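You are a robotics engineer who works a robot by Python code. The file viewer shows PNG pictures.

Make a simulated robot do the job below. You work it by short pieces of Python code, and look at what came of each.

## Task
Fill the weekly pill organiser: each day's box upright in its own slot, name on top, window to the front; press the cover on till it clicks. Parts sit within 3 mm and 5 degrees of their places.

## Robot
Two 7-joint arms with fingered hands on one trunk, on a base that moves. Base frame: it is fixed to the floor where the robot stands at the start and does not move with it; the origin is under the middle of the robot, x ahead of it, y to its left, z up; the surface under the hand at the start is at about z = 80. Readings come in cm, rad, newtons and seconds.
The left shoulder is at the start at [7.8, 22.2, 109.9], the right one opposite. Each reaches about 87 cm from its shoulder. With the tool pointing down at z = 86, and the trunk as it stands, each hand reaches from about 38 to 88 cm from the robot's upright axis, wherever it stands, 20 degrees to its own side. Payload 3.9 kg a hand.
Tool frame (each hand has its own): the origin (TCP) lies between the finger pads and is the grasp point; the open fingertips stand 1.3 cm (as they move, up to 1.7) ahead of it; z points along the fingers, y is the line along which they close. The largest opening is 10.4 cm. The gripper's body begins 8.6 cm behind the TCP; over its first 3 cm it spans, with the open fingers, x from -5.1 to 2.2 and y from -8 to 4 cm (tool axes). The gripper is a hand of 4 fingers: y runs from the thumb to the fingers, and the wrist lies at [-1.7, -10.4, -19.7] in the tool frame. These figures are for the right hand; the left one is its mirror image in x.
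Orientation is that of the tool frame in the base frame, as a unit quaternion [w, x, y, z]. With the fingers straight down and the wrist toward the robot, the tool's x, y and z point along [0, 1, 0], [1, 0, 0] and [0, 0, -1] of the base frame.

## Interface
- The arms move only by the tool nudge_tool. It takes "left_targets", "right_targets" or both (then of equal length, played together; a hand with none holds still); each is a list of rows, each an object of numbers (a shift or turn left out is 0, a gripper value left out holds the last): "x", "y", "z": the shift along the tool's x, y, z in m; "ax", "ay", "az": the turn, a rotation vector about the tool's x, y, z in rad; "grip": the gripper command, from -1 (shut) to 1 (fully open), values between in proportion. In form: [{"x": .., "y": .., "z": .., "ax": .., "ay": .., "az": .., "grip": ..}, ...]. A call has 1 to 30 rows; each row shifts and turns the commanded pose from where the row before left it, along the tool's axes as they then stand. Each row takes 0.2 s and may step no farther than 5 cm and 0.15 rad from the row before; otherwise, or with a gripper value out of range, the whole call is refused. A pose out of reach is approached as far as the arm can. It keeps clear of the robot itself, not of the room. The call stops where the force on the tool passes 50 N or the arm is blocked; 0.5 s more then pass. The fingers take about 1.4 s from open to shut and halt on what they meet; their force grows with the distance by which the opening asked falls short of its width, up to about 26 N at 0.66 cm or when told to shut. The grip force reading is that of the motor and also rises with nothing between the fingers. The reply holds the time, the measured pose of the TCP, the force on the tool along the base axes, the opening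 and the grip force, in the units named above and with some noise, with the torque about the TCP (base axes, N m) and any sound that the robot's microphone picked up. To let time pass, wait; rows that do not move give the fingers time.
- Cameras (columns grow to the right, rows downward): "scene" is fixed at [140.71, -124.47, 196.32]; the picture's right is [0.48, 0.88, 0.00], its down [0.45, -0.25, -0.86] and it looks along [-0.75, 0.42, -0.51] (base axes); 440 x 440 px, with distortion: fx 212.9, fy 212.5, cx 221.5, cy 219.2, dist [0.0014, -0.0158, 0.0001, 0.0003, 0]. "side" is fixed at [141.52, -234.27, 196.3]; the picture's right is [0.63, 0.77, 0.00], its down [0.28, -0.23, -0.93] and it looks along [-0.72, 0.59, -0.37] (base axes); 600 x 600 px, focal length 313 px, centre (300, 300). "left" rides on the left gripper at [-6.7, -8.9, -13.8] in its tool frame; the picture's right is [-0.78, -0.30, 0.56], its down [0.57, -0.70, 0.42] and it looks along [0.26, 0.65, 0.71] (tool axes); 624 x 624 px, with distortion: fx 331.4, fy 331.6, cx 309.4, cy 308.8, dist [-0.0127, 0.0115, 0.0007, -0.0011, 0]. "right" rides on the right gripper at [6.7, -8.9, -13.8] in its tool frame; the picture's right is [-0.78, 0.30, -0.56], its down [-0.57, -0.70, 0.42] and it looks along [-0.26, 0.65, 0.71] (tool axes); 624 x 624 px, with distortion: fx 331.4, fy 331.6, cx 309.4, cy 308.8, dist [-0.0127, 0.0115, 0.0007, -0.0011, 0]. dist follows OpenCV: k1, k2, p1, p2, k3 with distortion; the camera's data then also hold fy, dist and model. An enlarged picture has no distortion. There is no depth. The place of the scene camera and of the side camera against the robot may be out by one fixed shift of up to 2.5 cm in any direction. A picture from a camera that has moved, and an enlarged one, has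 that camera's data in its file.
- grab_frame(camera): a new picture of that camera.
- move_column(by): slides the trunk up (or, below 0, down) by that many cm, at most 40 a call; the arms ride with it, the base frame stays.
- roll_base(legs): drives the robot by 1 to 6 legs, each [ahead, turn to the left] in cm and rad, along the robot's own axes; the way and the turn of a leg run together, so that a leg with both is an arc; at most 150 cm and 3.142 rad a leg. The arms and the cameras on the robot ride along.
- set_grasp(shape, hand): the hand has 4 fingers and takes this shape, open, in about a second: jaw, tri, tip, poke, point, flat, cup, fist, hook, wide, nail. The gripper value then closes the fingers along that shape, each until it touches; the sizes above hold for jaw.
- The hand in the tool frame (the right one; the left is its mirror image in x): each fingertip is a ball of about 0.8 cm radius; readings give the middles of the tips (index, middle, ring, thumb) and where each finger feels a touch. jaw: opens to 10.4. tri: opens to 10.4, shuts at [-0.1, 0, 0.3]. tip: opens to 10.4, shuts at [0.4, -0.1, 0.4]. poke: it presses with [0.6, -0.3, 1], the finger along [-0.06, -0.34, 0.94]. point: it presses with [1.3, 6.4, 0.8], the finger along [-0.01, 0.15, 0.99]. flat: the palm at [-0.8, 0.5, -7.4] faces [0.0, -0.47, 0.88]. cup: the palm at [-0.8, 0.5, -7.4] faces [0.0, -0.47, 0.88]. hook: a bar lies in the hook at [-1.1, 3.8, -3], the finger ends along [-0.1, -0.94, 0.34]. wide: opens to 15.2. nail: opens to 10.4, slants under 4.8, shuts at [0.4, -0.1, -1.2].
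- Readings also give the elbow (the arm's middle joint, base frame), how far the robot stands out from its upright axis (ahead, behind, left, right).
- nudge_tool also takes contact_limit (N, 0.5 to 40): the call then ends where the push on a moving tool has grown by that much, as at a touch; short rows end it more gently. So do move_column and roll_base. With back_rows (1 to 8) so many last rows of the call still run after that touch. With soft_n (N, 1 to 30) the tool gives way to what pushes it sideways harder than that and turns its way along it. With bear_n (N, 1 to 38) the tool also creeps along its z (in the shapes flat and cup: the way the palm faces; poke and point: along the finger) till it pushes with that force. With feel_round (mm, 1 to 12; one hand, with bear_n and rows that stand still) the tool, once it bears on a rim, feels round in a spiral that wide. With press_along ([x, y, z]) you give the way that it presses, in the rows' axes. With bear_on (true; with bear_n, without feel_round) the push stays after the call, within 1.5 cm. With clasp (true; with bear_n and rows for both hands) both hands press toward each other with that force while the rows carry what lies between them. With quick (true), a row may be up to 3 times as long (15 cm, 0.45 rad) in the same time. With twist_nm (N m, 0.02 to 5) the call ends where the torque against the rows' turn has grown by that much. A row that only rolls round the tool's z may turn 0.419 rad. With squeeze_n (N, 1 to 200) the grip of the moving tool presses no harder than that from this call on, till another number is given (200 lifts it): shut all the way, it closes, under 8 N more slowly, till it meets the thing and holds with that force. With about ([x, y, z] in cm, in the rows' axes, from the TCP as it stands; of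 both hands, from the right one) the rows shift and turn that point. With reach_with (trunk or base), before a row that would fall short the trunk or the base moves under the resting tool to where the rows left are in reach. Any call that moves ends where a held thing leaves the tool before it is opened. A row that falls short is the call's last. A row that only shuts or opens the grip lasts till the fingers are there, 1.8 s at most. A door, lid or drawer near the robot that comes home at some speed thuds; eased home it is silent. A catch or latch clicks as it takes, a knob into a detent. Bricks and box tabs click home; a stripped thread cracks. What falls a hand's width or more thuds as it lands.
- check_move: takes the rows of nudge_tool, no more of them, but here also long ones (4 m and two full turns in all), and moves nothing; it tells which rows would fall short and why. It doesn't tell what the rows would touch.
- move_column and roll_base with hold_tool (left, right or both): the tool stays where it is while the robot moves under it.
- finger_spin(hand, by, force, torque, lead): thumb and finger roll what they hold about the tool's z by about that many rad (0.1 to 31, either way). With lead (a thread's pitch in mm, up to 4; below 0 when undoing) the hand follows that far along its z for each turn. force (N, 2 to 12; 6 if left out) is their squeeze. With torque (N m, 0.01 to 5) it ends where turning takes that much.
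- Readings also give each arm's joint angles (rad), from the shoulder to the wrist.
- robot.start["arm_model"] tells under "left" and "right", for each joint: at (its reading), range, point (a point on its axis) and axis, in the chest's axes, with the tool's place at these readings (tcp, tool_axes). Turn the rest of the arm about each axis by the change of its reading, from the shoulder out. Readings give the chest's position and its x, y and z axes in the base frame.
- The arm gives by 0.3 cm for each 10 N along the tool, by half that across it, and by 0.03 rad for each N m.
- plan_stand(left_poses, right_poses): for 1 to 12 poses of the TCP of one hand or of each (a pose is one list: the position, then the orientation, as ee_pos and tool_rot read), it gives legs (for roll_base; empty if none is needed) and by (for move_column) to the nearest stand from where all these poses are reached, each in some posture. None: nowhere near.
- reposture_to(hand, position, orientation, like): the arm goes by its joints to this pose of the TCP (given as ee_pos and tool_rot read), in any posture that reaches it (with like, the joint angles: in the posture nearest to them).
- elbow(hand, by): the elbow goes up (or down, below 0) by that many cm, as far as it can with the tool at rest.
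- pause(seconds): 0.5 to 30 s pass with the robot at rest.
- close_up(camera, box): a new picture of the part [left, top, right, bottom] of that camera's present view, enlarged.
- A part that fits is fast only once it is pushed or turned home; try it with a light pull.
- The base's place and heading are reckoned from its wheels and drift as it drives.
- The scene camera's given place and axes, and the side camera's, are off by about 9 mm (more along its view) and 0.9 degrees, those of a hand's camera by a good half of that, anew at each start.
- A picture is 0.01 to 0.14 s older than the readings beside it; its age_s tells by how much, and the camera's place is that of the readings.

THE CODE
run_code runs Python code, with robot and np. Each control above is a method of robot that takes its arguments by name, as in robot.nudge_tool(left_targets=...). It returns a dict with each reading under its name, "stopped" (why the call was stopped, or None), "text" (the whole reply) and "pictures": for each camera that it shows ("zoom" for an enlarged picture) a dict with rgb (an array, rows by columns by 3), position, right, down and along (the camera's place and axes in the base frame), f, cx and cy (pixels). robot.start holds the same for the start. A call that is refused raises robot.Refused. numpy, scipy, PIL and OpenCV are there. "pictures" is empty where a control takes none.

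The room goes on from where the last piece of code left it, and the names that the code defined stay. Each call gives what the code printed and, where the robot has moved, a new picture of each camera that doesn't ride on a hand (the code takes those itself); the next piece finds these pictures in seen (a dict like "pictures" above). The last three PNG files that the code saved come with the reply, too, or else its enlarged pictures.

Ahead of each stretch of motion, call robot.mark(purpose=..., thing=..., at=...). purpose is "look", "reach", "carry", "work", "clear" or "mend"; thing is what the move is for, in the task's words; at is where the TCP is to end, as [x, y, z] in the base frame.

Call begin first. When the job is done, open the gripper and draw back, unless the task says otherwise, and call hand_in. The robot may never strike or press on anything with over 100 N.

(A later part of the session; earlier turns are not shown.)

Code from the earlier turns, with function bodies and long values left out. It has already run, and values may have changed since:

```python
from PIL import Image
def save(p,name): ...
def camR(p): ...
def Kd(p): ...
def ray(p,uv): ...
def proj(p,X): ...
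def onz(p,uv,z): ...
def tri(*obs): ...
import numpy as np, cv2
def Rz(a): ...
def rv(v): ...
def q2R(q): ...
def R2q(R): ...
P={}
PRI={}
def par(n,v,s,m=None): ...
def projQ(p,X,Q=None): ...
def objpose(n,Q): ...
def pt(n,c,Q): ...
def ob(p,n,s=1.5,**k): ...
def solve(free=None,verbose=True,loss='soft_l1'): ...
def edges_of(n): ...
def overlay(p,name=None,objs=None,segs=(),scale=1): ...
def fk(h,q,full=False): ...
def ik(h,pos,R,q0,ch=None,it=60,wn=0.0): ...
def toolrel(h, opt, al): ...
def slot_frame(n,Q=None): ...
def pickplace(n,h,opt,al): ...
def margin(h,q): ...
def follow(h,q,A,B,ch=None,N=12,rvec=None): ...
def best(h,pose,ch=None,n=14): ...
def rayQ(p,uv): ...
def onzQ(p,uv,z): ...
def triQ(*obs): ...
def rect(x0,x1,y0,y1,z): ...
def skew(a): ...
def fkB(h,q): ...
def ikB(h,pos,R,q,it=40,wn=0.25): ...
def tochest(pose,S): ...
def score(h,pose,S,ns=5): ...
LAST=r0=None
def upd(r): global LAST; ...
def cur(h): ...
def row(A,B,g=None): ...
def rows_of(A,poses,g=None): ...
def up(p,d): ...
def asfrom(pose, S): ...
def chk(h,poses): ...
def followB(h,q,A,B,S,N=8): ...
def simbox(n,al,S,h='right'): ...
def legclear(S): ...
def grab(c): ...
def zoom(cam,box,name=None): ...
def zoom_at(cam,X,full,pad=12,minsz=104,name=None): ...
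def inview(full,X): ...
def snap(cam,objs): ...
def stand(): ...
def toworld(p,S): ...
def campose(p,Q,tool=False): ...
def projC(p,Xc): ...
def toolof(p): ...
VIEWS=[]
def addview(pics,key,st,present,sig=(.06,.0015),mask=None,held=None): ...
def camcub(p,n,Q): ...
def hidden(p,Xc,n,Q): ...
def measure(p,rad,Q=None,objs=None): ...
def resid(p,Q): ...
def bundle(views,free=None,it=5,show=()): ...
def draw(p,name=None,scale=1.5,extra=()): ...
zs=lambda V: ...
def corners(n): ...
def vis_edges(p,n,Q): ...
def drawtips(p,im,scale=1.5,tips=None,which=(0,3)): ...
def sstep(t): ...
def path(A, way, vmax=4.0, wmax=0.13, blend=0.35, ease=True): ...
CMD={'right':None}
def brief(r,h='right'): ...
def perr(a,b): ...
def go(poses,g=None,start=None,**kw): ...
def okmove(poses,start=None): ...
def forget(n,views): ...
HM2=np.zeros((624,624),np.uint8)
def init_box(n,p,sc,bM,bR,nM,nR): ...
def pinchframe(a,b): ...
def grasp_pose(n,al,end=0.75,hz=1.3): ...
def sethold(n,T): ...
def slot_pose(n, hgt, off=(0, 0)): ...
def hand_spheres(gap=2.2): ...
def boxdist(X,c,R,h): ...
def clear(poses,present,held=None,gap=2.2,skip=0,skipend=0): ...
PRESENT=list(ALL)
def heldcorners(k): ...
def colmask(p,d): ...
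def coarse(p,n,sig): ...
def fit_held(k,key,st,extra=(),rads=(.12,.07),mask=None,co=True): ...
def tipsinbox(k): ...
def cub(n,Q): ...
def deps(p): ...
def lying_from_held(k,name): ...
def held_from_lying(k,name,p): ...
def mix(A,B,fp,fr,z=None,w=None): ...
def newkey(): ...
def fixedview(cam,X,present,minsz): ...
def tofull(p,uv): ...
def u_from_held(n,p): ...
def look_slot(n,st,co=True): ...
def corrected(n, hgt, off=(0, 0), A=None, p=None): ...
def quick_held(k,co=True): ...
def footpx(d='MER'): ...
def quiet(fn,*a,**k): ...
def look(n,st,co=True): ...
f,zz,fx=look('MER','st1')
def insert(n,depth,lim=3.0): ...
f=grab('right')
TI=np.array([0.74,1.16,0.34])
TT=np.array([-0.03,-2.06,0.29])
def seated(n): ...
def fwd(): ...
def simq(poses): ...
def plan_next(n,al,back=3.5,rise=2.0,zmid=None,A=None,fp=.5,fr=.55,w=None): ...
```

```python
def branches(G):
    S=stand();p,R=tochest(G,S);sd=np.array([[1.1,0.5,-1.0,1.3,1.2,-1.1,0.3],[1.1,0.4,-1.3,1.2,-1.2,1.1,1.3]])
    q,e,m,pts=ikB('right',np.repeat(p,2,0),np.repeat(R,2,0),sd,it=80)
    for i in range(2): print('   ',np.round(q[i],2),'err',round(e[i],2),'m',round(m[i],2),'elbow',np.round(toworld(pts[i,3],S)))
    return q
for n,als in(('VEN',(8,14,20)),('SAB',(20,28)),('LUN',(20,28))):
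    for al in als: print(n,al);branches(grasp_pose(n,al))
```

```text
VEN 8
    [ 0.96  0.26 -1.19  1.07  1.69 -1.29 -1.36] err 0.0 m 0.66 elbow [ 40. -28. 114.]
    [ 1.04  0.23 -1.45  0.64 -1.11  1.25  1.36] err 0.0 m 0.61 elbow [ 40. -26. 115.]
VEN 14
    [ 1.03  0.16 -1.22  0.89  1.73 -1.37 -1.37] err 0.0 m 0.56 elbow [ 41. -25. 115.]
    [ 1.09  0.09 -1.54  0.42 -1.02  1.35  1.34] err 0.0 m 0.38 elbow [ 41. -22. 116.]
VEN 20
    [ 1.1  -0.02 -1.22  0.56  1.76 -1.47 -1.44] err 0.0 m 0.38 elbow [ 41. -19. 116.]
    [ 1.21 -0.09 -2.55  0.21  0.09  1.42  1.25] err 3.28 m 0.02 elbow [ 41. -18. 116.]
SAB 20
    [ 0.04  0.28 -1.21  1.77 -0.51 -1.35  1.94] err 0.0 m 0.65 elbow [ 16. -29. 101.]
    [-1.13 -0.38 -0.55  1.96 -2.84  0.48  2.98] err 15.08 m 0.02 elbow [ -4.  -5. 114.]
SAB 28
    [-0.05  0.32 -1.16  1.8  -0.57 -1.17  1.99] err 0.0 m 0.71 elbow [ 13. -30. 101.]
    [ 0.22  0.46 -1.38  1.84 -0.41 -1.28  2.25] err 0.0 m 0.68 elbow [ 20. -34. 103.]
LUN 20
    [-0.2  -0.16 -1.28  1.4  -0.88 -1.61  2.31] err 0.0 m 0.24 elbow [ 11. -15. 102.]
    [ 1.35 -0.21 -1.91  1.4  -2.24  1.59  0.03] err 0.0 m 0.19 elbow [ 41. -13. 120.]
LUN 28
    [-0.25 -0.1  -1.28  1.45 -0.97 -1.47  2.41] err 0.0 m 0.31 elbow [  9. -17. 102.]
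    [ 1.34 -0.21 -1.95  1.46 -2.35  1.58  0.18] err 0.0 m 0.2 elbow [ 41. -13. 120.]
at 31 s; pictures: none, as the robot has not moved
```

```python
def release(n,g=-0.27):
    robot.mark(purpose='clear',thing=n+' box',at=(cur('right')[0]-fwd()*3.5+[0,0,2]).tolist())
    r=upd(robot.nudge_tool(right_targets=[{'grip':g}]));brief(r);return r
def look_pick(n,st,extra=('stp',)):
    key=newkey();V=snap('right',[n]+list(extra));zz=zs(V);addview(zz,key,st,PRESENT,mask=HM2);old=P[n].copy()
    z=V[n];coarse(z,n,np.array([1,1,.2]))
    if np.abs(P[n]-old)[:2].max()<.25: P[n]=old.copy()
    else: print('BOX HAS MOVED',P[n]-old);forget(n,[p for p in VIEWS if p['key']!=key]);PRI[n]=(P[n].copy(),PRI[n][1])
    for rad in(.15,.08):
        for p in zz: measure(p,rad)
        quiet(bundle,zz,free=[n,key],it=3)
    print(n,'moved by',np.round(P[n]-old,3),'key',np.round(P[key],3));Image.fromarray(drawtips(z,draw(z,scale=1.2),1.2)).save('a.png');return V
ps,G,ok=plan_next('VEN',12)
release('MER')
robot.mark(purpose='reach',thing='VEN box',at=G[0].tolist())
r=go(ps,g=-0.22,start=cur('right'))
V=look_pick('VEN','st1')
l=grab('left');zl=zoom_at('left',np.r_[corners('u_MER'),corners('stp')],l);zl.update(present=PRESENT);draw(zl,'b.png',1.2);
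```

```text
VEN 12 15 rows [58.1 -2.7 81.6]
clear: {('hand', 'VEN'): (1.62, 14, 0)}
check: every row is in reach
sim margin 0.02 err 0.57 q end [ 1.41  0.09 -2.49  0.71  0.09  1.09  1.11] elbow [ 43.791 -21.931 122.31 ]
t 32.6 stop None pos [69.02, 16.54, 90.88] F [0.5, 0.3, 0.1] gap 4.02 grip 0.0 q [0.71, 0.11, -1.29, 1.03, 0.08, 0.3, -0.55]
    left_mean force : [0.0, 0.11, 0.15]
    right_mean force : [0.11, -0.04, 0.4]
    right joints allow a turn about the tool's z of : [0.698, -1.396]
t 36.1 stop None pos [58.57, -2.19, 84.44] F [-0.9, 0.7, 0.2] gap 4.15 grip 0.0 q [1.49, 0.11, -2.48, 0.79, 0.11, 1.09, 1.13]
    right joints allow a turn about the tool's z of : [3.142, -0.175]
   err [-0.11  0.1  -0.27] [ 0.002 -0.004  0.   ]
VEN moved by [ 0.011 -0.01   0.001] key [ 0.078  0.001  0.001  0.    -0.    -0.001]
at 36 s; pictures: scene, side, a.png, b.png
```

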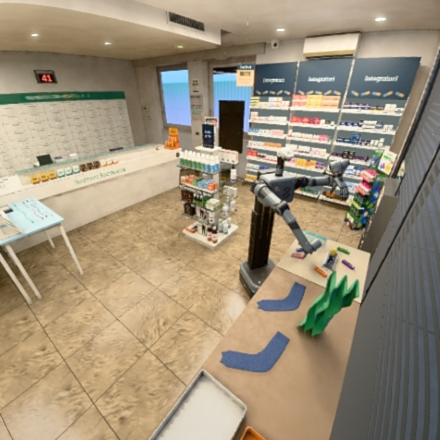

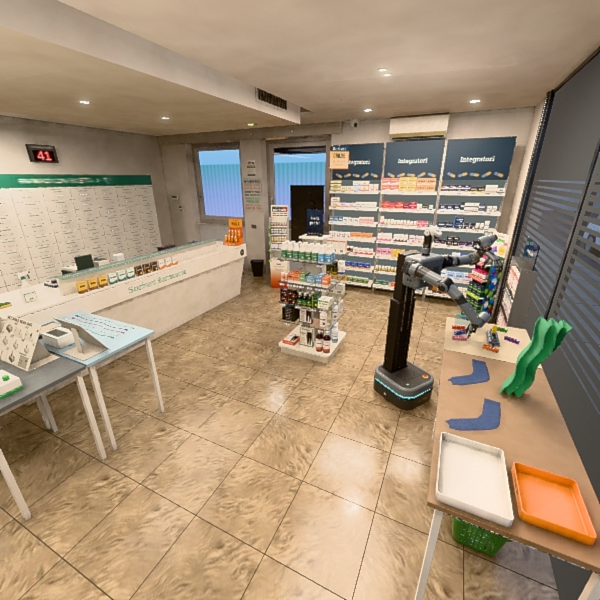

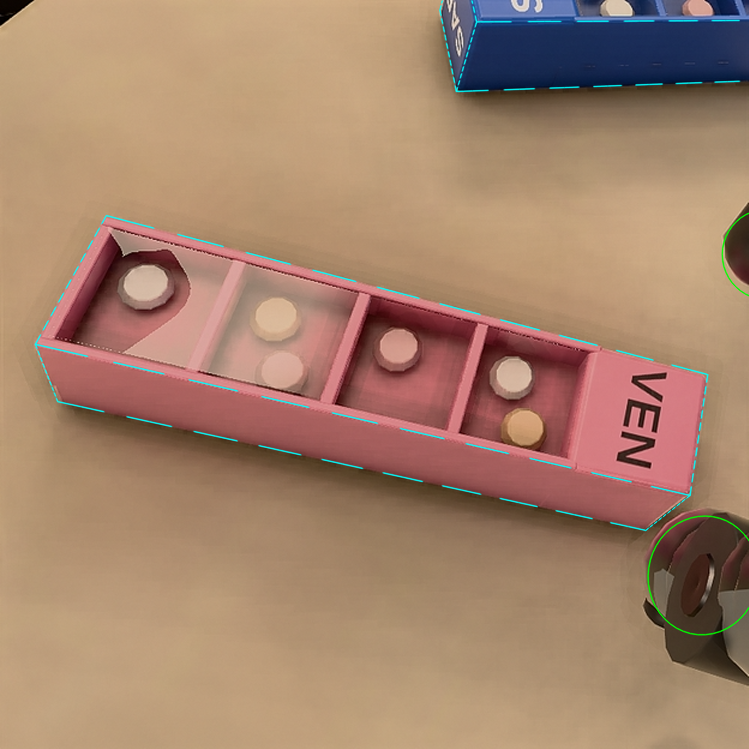

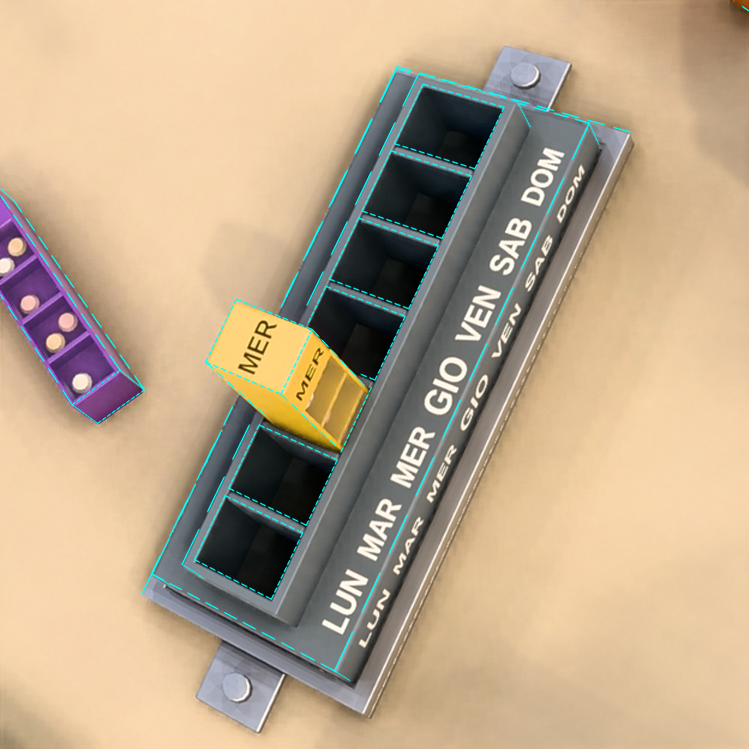

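```python
def est(p):
    T,Rt=p['tool'];e=P[p['key']];return T+e[:3],rv(e[3:])@Rt
def pick(n,al,V,end=0.75,sq=16):
    G=grasp_pose(n,al,end=end);E=est(V[n]);C=CMD['right'] or cur('right');A=((E[0]*2+C[0])/3,C[1])
    ps=path(A,[G],vmax=1.3,wmax=.1);robot.mark(purpose='reach',thing=n+' box',at=G[0].tolist())
    if not okmove(ps,start=A): return None
    r=go(ps,start=A)
    if r['stopped']: return None
    r=upd(robot.nudge_tool(right_targets=[{'grip':-1}],squeeze_n=sq));brief(r);print(r['right_fingertips'])
    k=sethold(n,G);PRESENT.remove(n);z=quiet(quick_held,k);tipsinbox(k);print(P[k]);Image.fromarray(drawtips(z,draw(z,scale=1.2),1.2)).save('a.png')
    # the box will settle to the pinch's line: plan with the nominal hold
    P[k]=PRI[k][0].copy();return k
def plan_carry(n,hgt=1.3,lift=5,fp=.35,fr=.55,dz=.5,w=None,via=None):
    A=CMD['right'];B=slot_pose(n,hgt);way=[up(A,lift)]+(via(A,B) if via else [mix(A,B,fp,fr,z=B[0][2]+dz,w=w)])+[B]
    ps=path(A,way,vmax=3.2,wmax=.135);print(len(ps),'rows');clear(ps,PRESENT,held='h_'+n,skip=2);ok=okmove(ps+[slot_pose(n,-3.8)]);simq(ps+[slot_pose(n,-3.8)]);return ps,ok
k=pick('VEN',12,V)
if k: ps,ok=plan_carry('VEN')
```

```text
check: every row is in reach
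t 37.2 stop None pos [58.21, -2.7, 81.54] F [0.4, 0.1, -0.4] gap 4.15 grip 0.0 q [1.38, 0.1, -2.42, 0.68, -0.01, 1.1, 1.14]
    right joints allow a turn about the tool's z of : [2.443, -0.175]
   err [ 0.05  0.   -0.04] [ 0.002 -0.004  0.001]
t 38.7 stop None pos [58.24, -2.69, 81.57] F [-0.4, 0.6, -0.4] gap 2.07 grip 16.3 q [1.38, 0.11, -2.42, 0.68, -0.01, 1.1, 1.14]
    left_mean force : [-0.06, -0.07, 0.1]
    right_mean force : [0.21, -0.05, -0.1]
    right_touch : [[0.72, 1.0, 0.27], None, None, [0.09, -0.99, 0.21]]
    right joints allow a turn about the tool's z of : [2.443, -0.175]
[[0.79, 1.48, 0.28], [-1.16, -0.32, -4.77], [-2.96, -0.79, -5.63], [-0.13, -1.67, 0.16]]
tips in box frame [array([4.339, 1.526, 0.093]), array([ 4.344, -1.756,  0.2  ])] touch [array([4.272, 1.045, 0.115]), array([ 4.318, -1.042,  0.157])]
[ 4.403 -1.192  1.263  0.022  0.     0.051]
15 rows
clear: {('box', 'blk'): (1.26, 13, 2)}
check: every row is in reach
sim margin 0.2 err 0.0 q end [ 0.5   0.01 -0.89  0.86 -0.47  0.54 -0.44] elbow [ 30.035 -22.399 104.953]
at 39 s; pictures: scene, side, a.png
```

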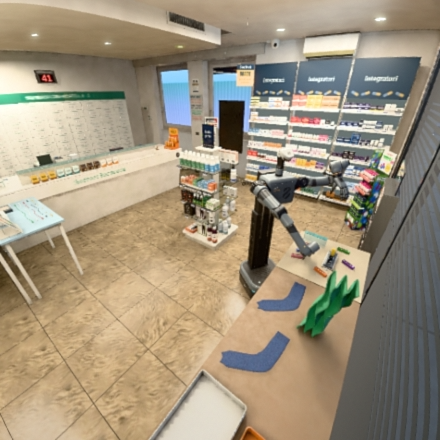

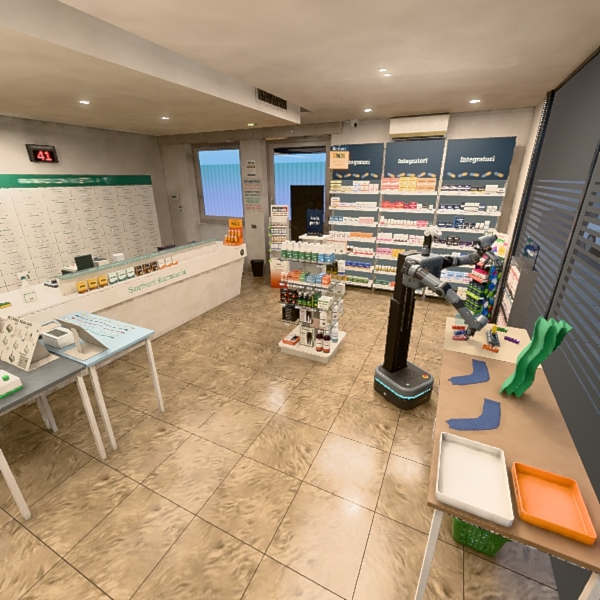

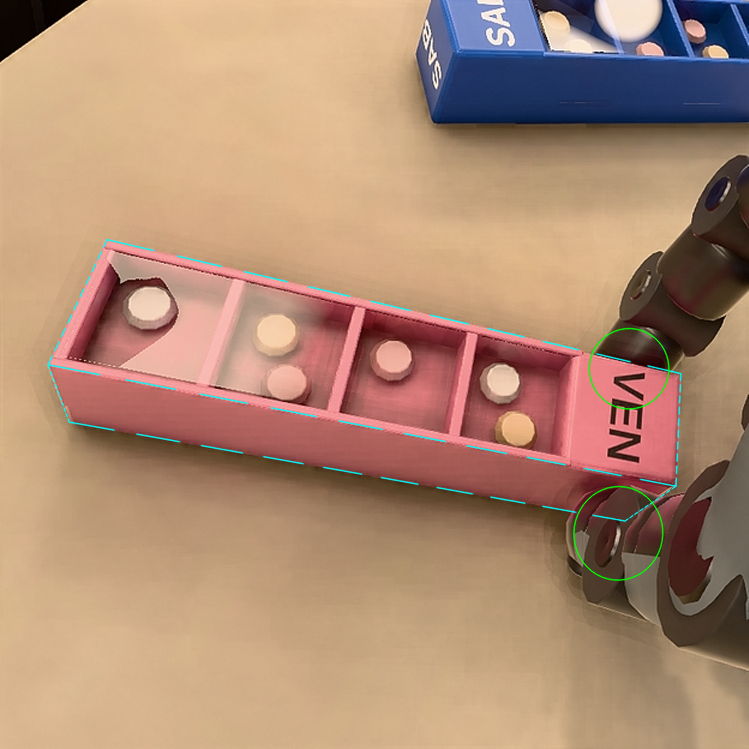

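```python
robot.mark(purpose='carry',thing='VEN box',at=slot_pose('VEN',-3.8)[0].tolist())
r=go(ps);print(r['right_fingertips'])
```

```text
t 42.2 stop None pos [71.43, 11.54, 95.8] F [-0.3, -0.2, 0.7] gap 1.89 grip 15.9 q [0.52, 0.1, -0.92, 1.07, -0.52, 0.42, -0.31]
    right_touch : [[0.74, 1.13, 0.33], None, None, [0.14, -1.02, 0.3]]
    right joints allow a turn about the tool's z of : [0.524, -1.396]
   err [ 0.06 -0.08 -0.04] [ 0.004 -0.007 -0.004]
[[0.79, 1.48, 0.28], [-1.05, -0.23, -5.71], [-3.03, -0.42, -6.58], [0.04, -1.64, 0.14]]
at 42 s; pictures: scene, side
```

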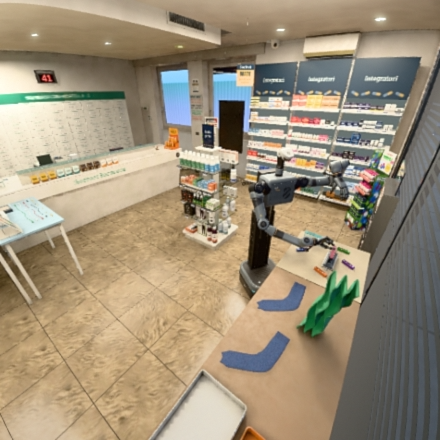

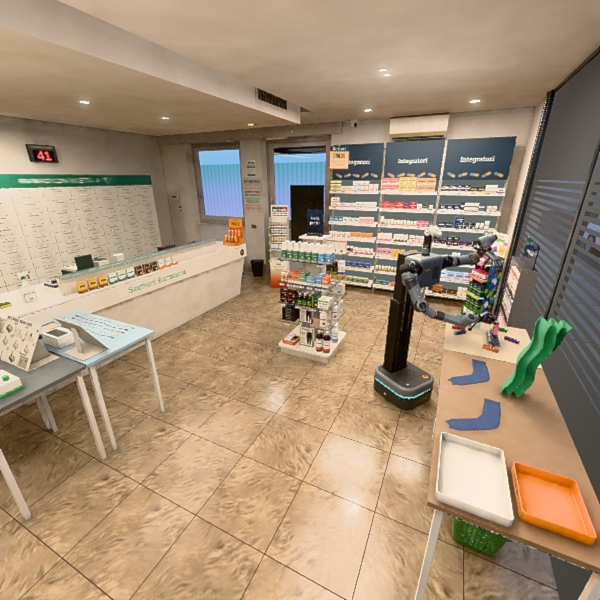

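```python
f,zz,fx=look('VEN','st1');draw(zz[-1],'a.png',1.2);draw(fx[0],'b.png',1.5);
```

```text
foot fwd,left,over rim [ 0.27 -0.19  1.21] tilt [-0.028 -0.027 -0.01 ] sd [0.02 0.02] thumb [0.04, -1.64, 0.14] index [0.79, 1.48, 0.28]
at 42 s; pictures: a.png, b.png
```

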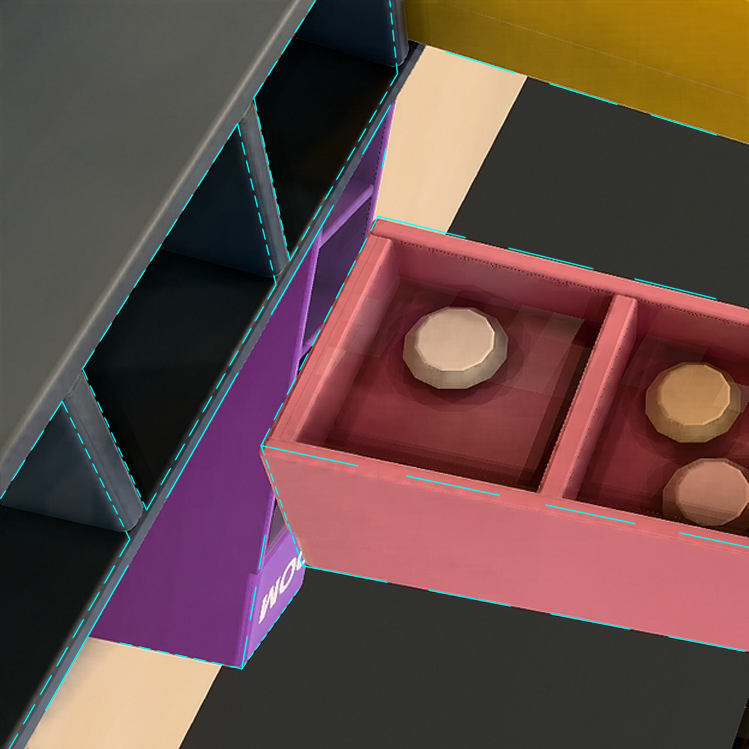

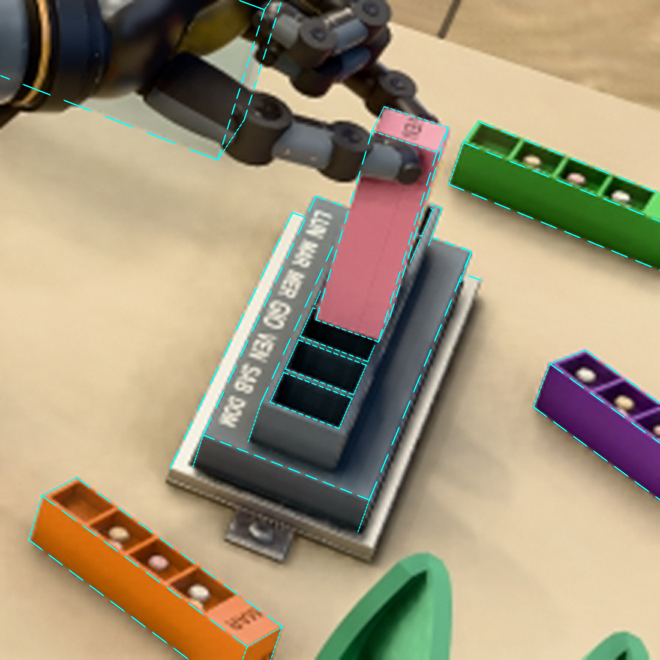

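```python
def align(n,st,hgt=.3):
    B=corrected(n,hgt);r=go(path(CMD['right'],[B],vmax=.5,wmax=.025,ease=False));return look(n,st)
def good(n): v=P['u_'+n];return abs(v[0])<.2 and abs(v[1])<.16 and np.abs(v[3:]).max()<.03
f,zz,fx=align('VEN','st1');draw(zz[-1],'a.png',1.0)
if good('VEN'):
    clear([corrected('VEN',-3.8)],PRESENT);r=insert('VEN',3.95);save(grab('right'),'b.png')
```

```text
t 43.1 stop None pos [71.28, 11.63, 95.0] F [0.0, 0.6, 0.2] gap 1.89 grip 15.6 q [0.53, 0.1, -0.94, 1.03, -0.49, 0.45, -0.28]
    right_touch : [[0.72, 1.13, 0.28], None, None, [0.11, -1.12, 0.27]]
    right joints allow a turn about the tool's z of : [0.524, -1.571]
   err [-0.12  0.1   0.06] [ 0.005 -0.005  0.001]
foot fwd,left,over rim [-0.07  0.1   0.32] tilt [-0.001  0.007  0.002] sd [0.02 0.02] thumb [0.04, -1.64, 0.14] index [0.79, 1.48, 0.28]
clear: {('hand', 'u_MER'): (0.33, 0, 1), ('hand', 'table'): (2.56, 0, 14)}
t 45.6 stop None pos [71.33, 11.31, 90.8] F [-0.3, 1.0, 2.8] gap 1.89 grip 15.5 q [0.52, 0.01, -0.9, 0.85, -0.45, 0.56, -0.41]
    right_touch : [[0.69, 1.13, 0.34], None, None, [0.16, -1.05, 0.23]]
    right joints allow a turn about the tool's z of : [0.349, -1.571]
   err [-0.13 -0.13  0.12] [-0.    -0.     0.004]
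foot now about -3.88
at 46 s; pictures: scene, side, a.png, b.png
```

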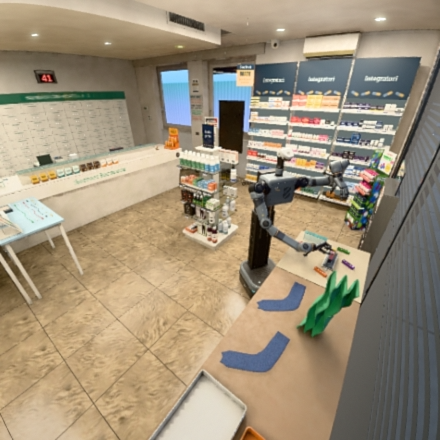

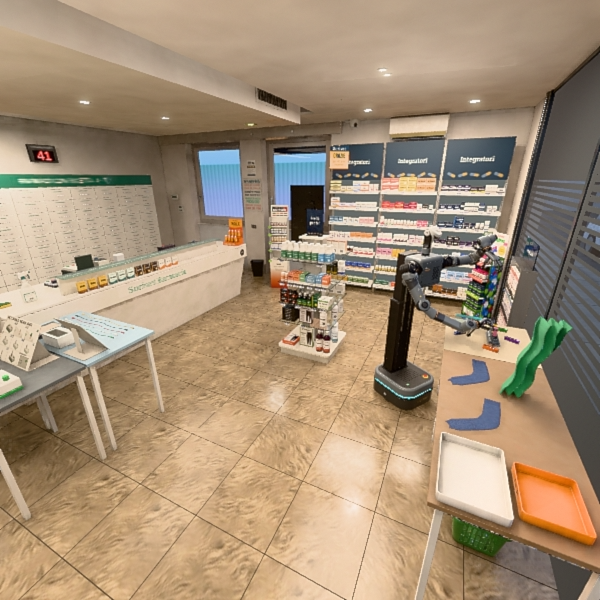

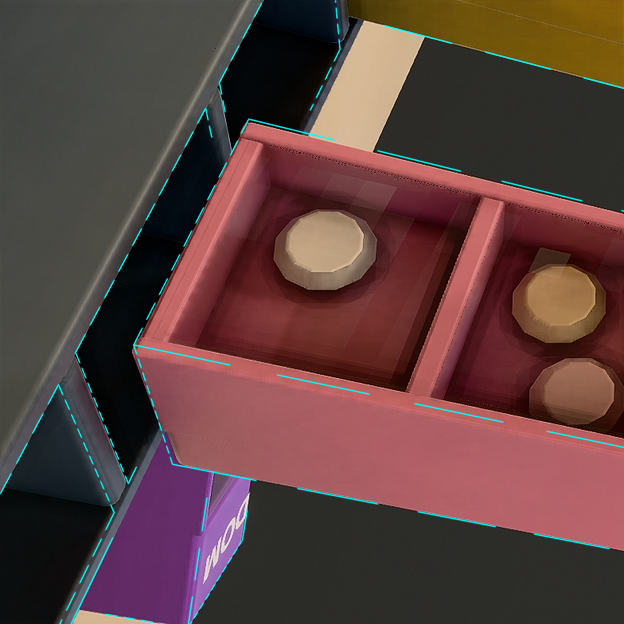

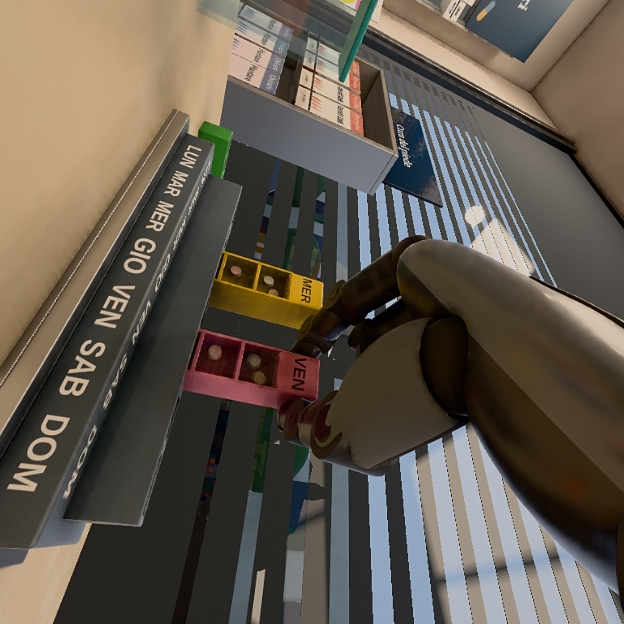

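```python
seated('VEN')
def qpose(q):
    S=stand();T,R=fk('right',q);return toworld(T,S),Rz(S[0,2])@R
def qsolve(G,seed):
    p,R=tochest(G,stand());q,e,m,pts=ikB('right',p,R,np.array([seed],float),it=80);return q[0]
def jway(A,B,qa,qb,fr,zs_,fps=None):
    # waypoints whose orientation follows the straight joint path
    out=[]
    for i,(t,z) in enumerate(zip(fr,zs_)):
        p=A[0]+(B[0]-A[0])*(t if fps is None else fps[i]);out.append((np.array([p[0],p[1],z]),qpose(qa+(qb-qa)*t)[1]))
    return out
def plan_next2(n,al,seed,zs_=(95,94),fr=(.33,.66),back=3.5,rise=2.0,fps=None):
    A=CMD['right'] or cur('right');G=grasp_pose(n,al);pre=(G[0]-G[1][:,2]*3.2,G[1]);pre3=(G[0]-G[1][:,2]*8,G[1])
    W1=(A[0]-fwd()*back+[0,0,rise],A[1]);qa=np.array(LAST['right_joint angles']);qb=qsolve(pre3,seed)
    ps=path(A,[W1]+jway(W1,pre3,qa,qb,fr,zs_,fps)+[pre3,pre],vmax=3.5,wmax=.14,blend=.45);print(n,al,len(ps),'rows',np.round(G[0],1),np.round(qb,2))
    clear(ps,PRESENT,gap=3.8,skip=2);ok=okmove(ps+[G]);simq(ps+[G]);return ps,G,ok
ps,G,ok=plan_next2('SAB',24,[0.3,0.4,-1.2,1.8,-0.4,-1.3,2.0])
Image.fromarray(np.zeros((8,8,3),np.uint8)).save('a.png')
```

```text
SAB 24 24 rows [48.5 -0.5 81.5] [-0.09  0.36 -1.12  2.07 -0.53 -1.39  1.8 ]
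clear: {('hand', 'SAB'): (1.55, 23, 0)}
check: every row is in reach
sim margin 0.33 err 0.0 q end [-0.43 -0.07 -0.87  1.72 -0.83 -0.98  1.54] elbow [  4.731 -17.31  102.716]
at 46 s; pictures: scene, side, a.png
```

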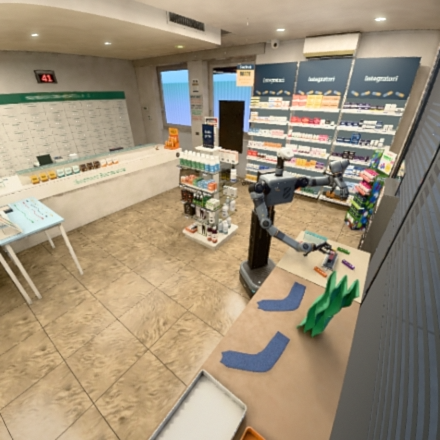

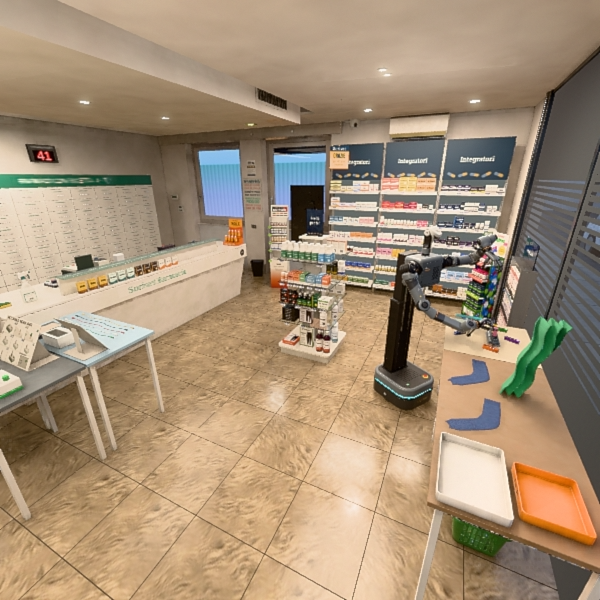

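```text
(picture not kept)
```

```python
release('VEN',-0.48)
robot.mark(purpose='reach',thing='SAB box',at=G[0].tolist())
r=go(ps,g=[-0.48]*4+[-0.22]*(len(ps)-4))
V=look_pick('SAB','st1')
l=grab('left');zl=zoom_at('left',np.r_[corners('u_MER'),corners('stp')],l);zl.update(present=PRESENT);draw(zl,'b.png',1.0);
```

```text
t 46.9 stop None pos [71.4, 11.29, 90.68] F [0.3, 0.1, 0.6] gap 2.72 grip 0.1 q [0.52, 0.01, -0.9, 0.84, -0.45, 0.56, -0.41]
    left_mean force : [0.06, 0.45, 0.02]
    right_mean force : [-0.34, 0.15, 0.78]
    right joints allow a turn about the tool's z of : [0.349, -1.571]
t 52.2 stop None pos [47.87, -1.68, 84.39] F [-0.2, -0.4, 0.1] gap 4.06 grip 0.1 q [-0.2, 0.21, -1.05, 1.88, -0.64, -1.23, 1.75]
    right joints allow a turn about the tool's z of : [0.524, -6.283]
   err [-0.06 -0.04 -0.  ] [ 0.004 -0.006 -0.   ]
SAB moved by [0.025 0.021 0.   ] key [ 0.036  0.079  0.017  0.001 -0.     0.001]
at 52 s; pictures: scene, side, a.png, b.png
```

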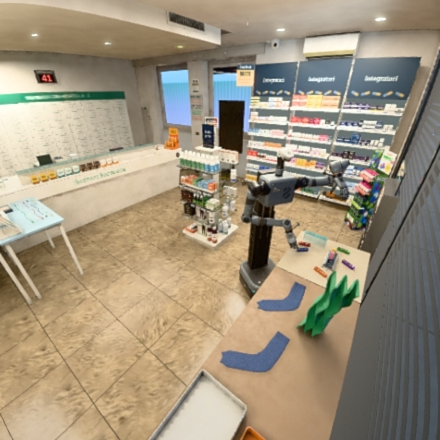

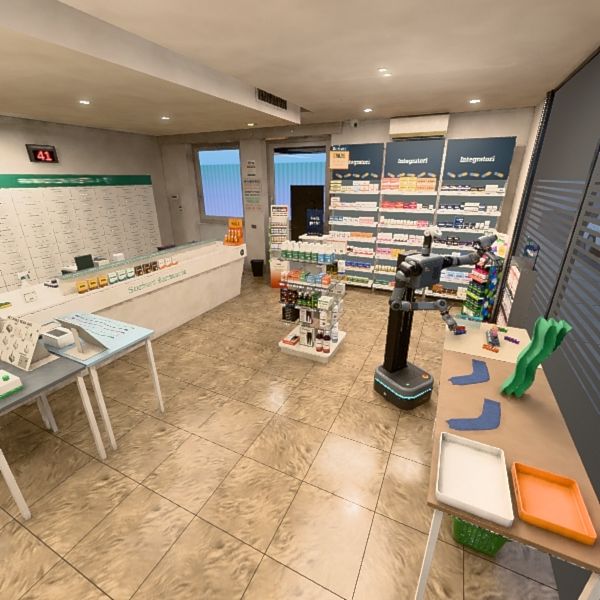

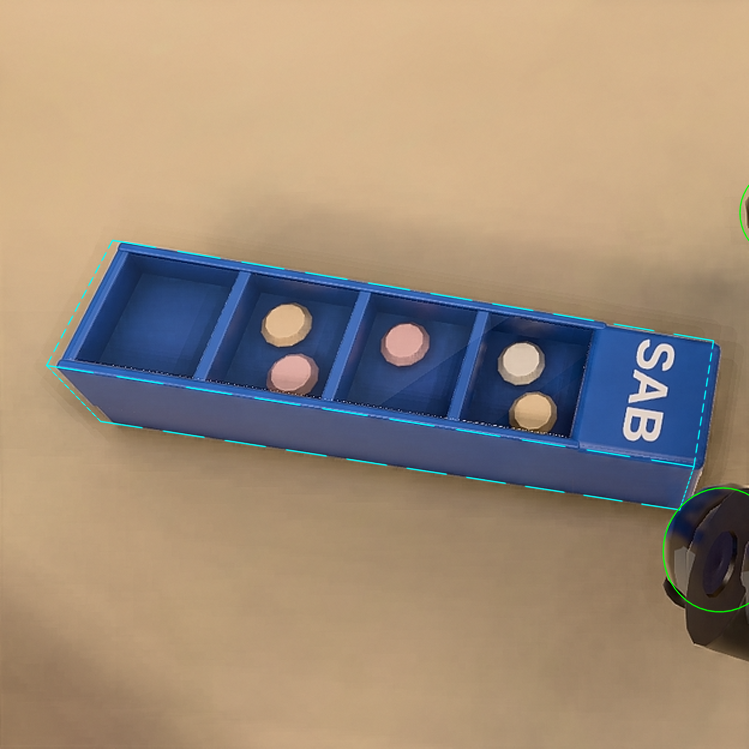

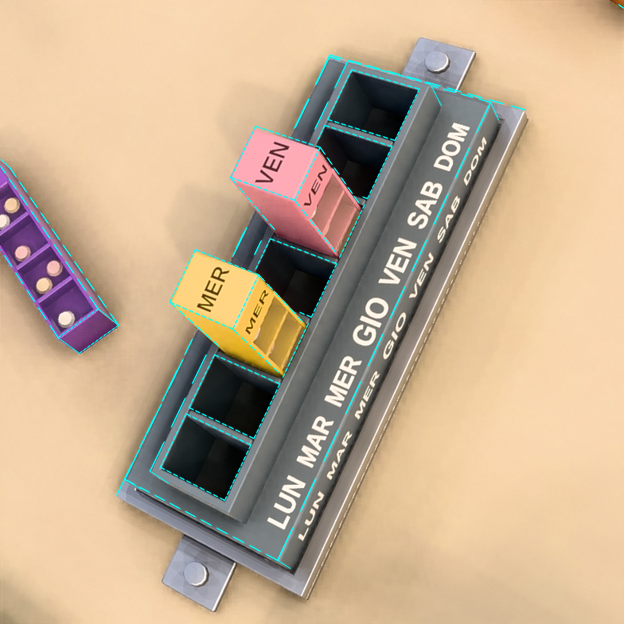

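```python
def refit_pick(n,V):
    z=V[n];coarse(z,n,np.array([1,1,.2]))
    for rad in(.12,.07): measure(z,rad,objs=[n]);quiet(bundle,[z],free=[n],it=3)
    return z
o=P['SAB'].copy();z=refit_pick('SAB',V);print(P['SAB']-o);draw(z,'b.png',1.0)
k=pick('SAB',24,V)
def plan_carry2(n,seed,off=(0,0),hgt=1.3,lift=5,zs_=(93,96.5),fr=(.33,.66),fps=None,depth=-2.0):
    A=CMD['right'];B=slot_pose(n,hgt,off);W1=up(A,lift);qa=np.array(LAST['right_joint angles']);qb=qsolve(B,seed)
    ps=path(A,[W1]+jway(W1,B,qa,qb,fr,zs_,fps)+[B],vmax=3.2,wmax=.14,blend=.45);print(len(ps),'rows',np.round(qb,2))
    clear(ps,PRESENT,held='h_'+n,skip=2);ok=okmove(ps+[slot_pose(n,depth)]);simq(ps+[slot_pose(n,depth)]);return ps,ok
if k: ps,ok=plan_carry2('SAB',[0.6,0.15,-1.0,1.1,-0.3,0.3,-0.3],off=(0,-1.0),fps=(.25,.6))
```

```text
[-0.03  -0.155 -0.022]
check: every row is in reach
t 53.2 stop None pos [48.43, -0.7, 81.55] F [0.6, 1.1, 0.0] gap 4.06 grip 0.1 q [-0.12, 0.21, -1.1, 1.76, -0.63, -1.21, 1.88]
    right joints allow a turn about the tool's z of : [0.524, -6.283]
   err [ 0.02 -0.14  0.08] [ 0.001 -0.005  0.003]
t 54.7 stop None pos [48.44, -0.69, 81.58] F [-0.3, 0.2, -0.1] gap 2.06 grip 15.5 q [-0.12, 0.21, -1.1, 1.76, -0.63, -1.21, 1.87]
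    left_mean force : [0.13, -0.02, 0.03]
    right_mean force : [0.26, 0.08, 0.16]
    right_touch : [[0.52, 1.03, 0.33], None, None, [0.12, -1.22, 0.18]]
    right joints allow a turn about the tool's z of : [0.524, -6.283]
[[0.81, 1.47, 0.26], [-1.04, -0.4, -4.8], [-3.05, -0.69, -5.65], [-0.05, -1.7, 0.2]]
tips in box frame [array([4.31 , 1.576, 0.122]), array([ 4.175, -1.705,  0.187])] touch [array([ 4.407,  1.07 , -0.008]), array([ 4.173, -1.197,  0.22 ])]
[ 4.015 -1.247  2.11   0.029 -0.004  0.07 ]
23 rows [ 0.76  0.34 -1.2   1.19 -0.29  0.27 -0.04]
clear: {('box', 'u_VEN'): (0.67, 20, 10), ('box', 'blk'): (1.26, 21, 0)}
check: every row is in reach
sim margin 0.51 err 0.0 q end [ 0.63  0.19 -1.01  1.01 -0.63  0.4   0.07] elbow [ 33.026 -27.236 107.121]
at 55 s; pictures: scene, side, b.png, a.png
```

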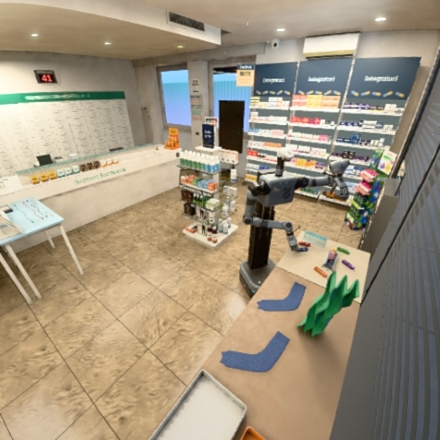

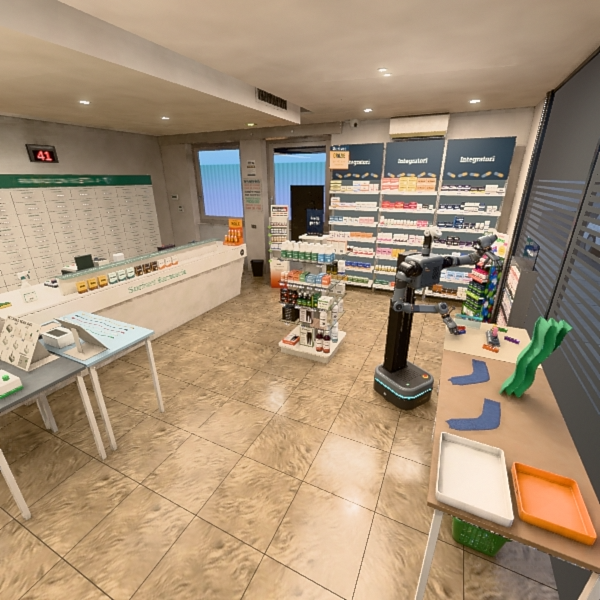

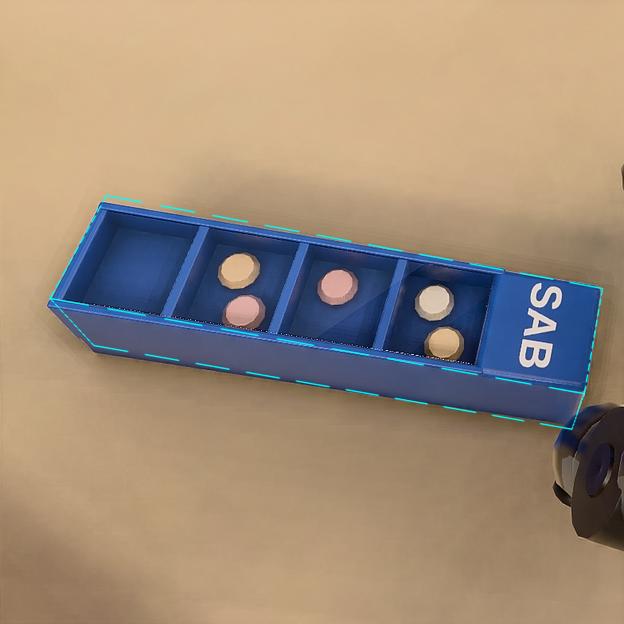

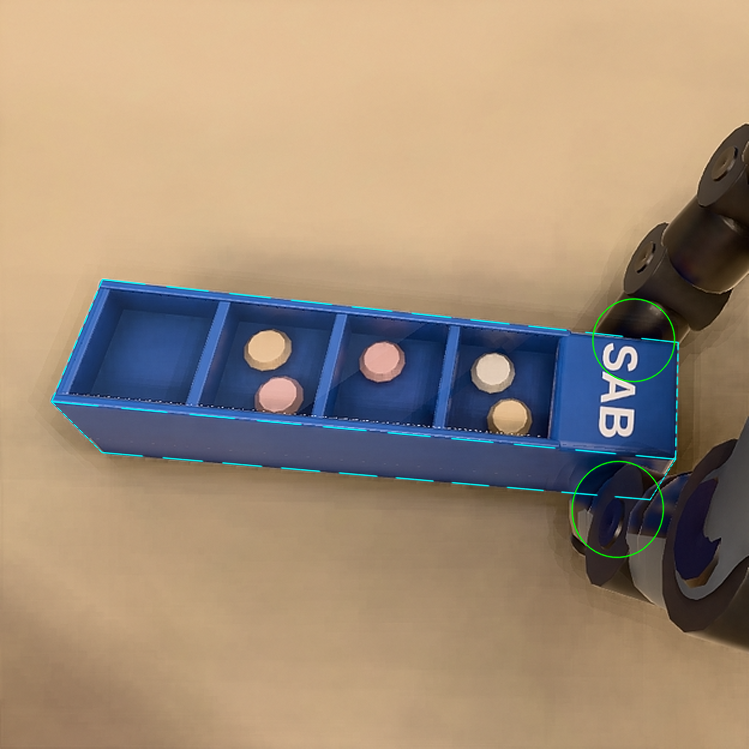

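```python
def plan_carry2(n,seed,off=(0,0),hgt=1.3,lift=5,zs_=(93,96.5),fr=(.33,.66),fps=None,depth=-2.0,lead=(-3.5,-.7)):
    A=CMD['right'];B=slot_pose(n,hgt,off);B2=slot_pose(n,hgt+.5,(off[0]+lead[0],off[1]+lead[1]));W1=up(A,lift);qa=np.array(LAST['right_joint angles']);qb=qsolve(B2,seed)
    ps=path(A,[W1]+jway(W1,B2,qa,qb,fr,zs_,fps)+[B2,B],vmax=3.2,wmax=.14,blend=.45);print(len(ps),'rows',np.round(qb,2))
    m=clear(ps,PRESENT,held='h_'+n,skip=2);ok=okmove(ps+[slot_pose(n,depth)]);simq(ps+[slot_pose(n,depth)]);return ps,ok and m>1.0
ps,ok=plan_carry2('SAB',[0.6,0.15,-1.0,1.1,-0.3,0.3,-0.3],off=(0,-0.9),fps=(.25,.6))
if ok:
    robot.mark(purpose='carry',thing='SAB box',at=slot_pose('SAB',-2)[0].tolist())
    r=go(ps);f,zz,fx=look('SAB','st1');draw(zz[0],'a.png',1.2);draw(fx[0],'b.png',1.5)
```

```text
24 rows [ 0.69  0.45 -1.19  1.37 -0.33  0.23 -0.01]
clear: {('box', 'blk'): (1.3, 23, 0), ('box', 'u_VEN'): (1.33, 23, 3)}
check: every row is in reach
sim margin 0.49 err 0.0 q end [ 0.62  0.17 -0.98  1.   -0.69  0.42  0.1 ] elbow [ 32.786 -26.925 106.891]
t 60.0 stop None pos [72.91, 8.57, 95.92] F [-0.7, -0.4, 0.1] gap 1.69 grip 16.0 q [0.67, 0.26, -1.02, 1.11, -0.69, 0.37, 0.2]
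    right_touch : [[0.76, 0.94, 0.46], None, None, [0.25, -1.25, 0.3]]
    right joints allow a turn about the tool's z of : [0.698, -2.443]
   err [-0.06  0.07  0.04] [ 0.007 -0.002 -0.002]
foot fwd,left,over rim [ 0.23 -1.02  1.24] tilt [-0.03  -0.011 -0.02 ] sd [0.02 0.01] thumb [0.01, -1.74, 0.22] index [0.79, 1.41, 0.37]
at 60 s; pictures: scene, side, a.png, b.png
```

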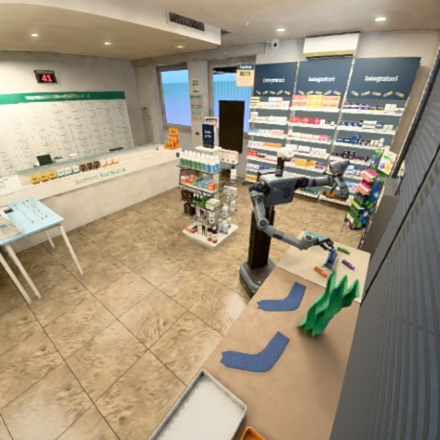

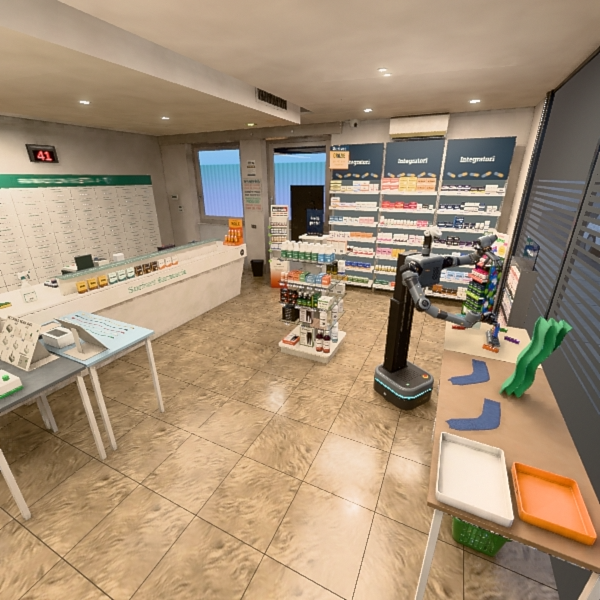

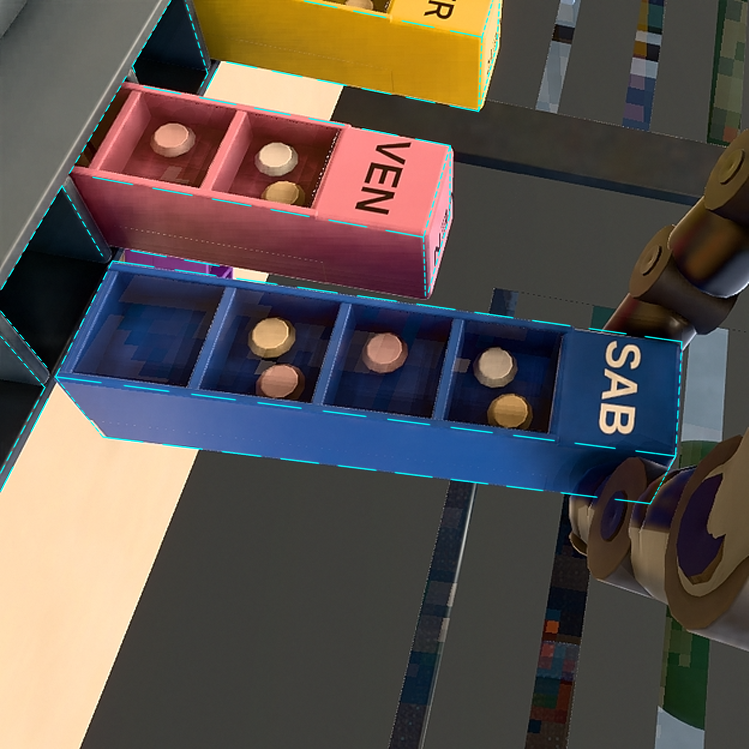

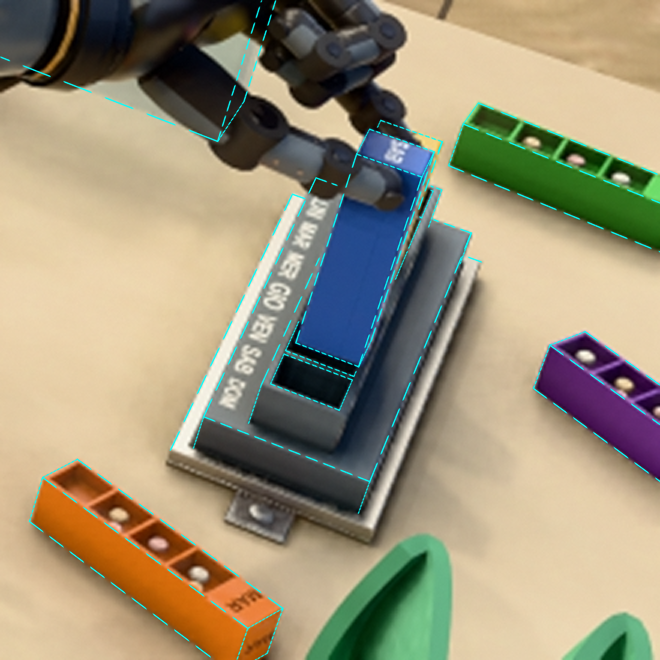

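```python
def align(n,st,hgt=.3,vmax=.6):
    B=corrected(n,hgt);r=go(path(CMD['right'],[B],vmax=vmax,wmax=.025,ease=False));return look(n,st)
f,zz,fx=align('SAB','st1');draw(zz[-1],'a.png',1.0);tipsinbox('h_SAB')
clear([corrected('SAB',-2.0)],PRESENT)
if good('SAB'):
    r=insert('SAB',2.05);f=grab('right');zoom('right',[170,270,350,450],'b.png')
```

```text
t 60.9 stop None pos [72.52, 9.01, 95.11] F [0.4, -0.2, 0.2] gap 1.7 grip 16.2 q [0.66, 0.23, -1.01, 1.07, -0.66, 0.41, 0.18]
    right_touch : [[0.71, 1.06, 0.39], None, None, [0.23, -1.13, 0.32]]
    right joints allow a turn about the tool's z of : [0.698, -2.443]
   err [-0.03 -0.09  0.16] [ 0.004 -0.004  0.003]
foot fwd,left,over rim [ 0.05 -0.11  0.41] tilt [-0.003 -0.005  0.02 ] sd [0.02 0.01] thumb [0.01, -1.74, 0.22] index [0.79, 1.41, 0.37]
tips in box frame [array([ 4.278,  1.54 , -0.022]), array([ 4.257, -1.707,  0.063])] touch [array([ 4.254,  1.182, -0.043]), array([ 4.171, -1.059,  0.011])]
clear: {('hand', 'u_VEN'): (0.27, 0, 0)}
t 62.3 stop stopped in row 4 (right hand): the force on the tool changed by as much as was asked; the commanded pose now lies on the row's line, as far along as the tool got pos [72.44, 9.13, 94.55] F [-0.4, 0.8, 1.9] gap 1.67 grip 16.2 q [0.65, 0.22, -1.01, 1.06, -0.66, 0.4, 0.17]
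    right_touch : [[0.67, 1.02, 0.41], None, None, [0.02, -1.11, 0.33]]
    right joints allow a turn about the tool's z of : [0.698, -2.269]
    stopped in row 4 (right hand) : the force on the tool changed by as much as was asked; the commanded pose now lies on the row's line, as far along as the tool got
   err [-0.07 -0.05  2.06] [ 0.005 -0.003  0.002]
foot now about -0.15
at 62 s; pictures: scene, side, a.png, b.png
```

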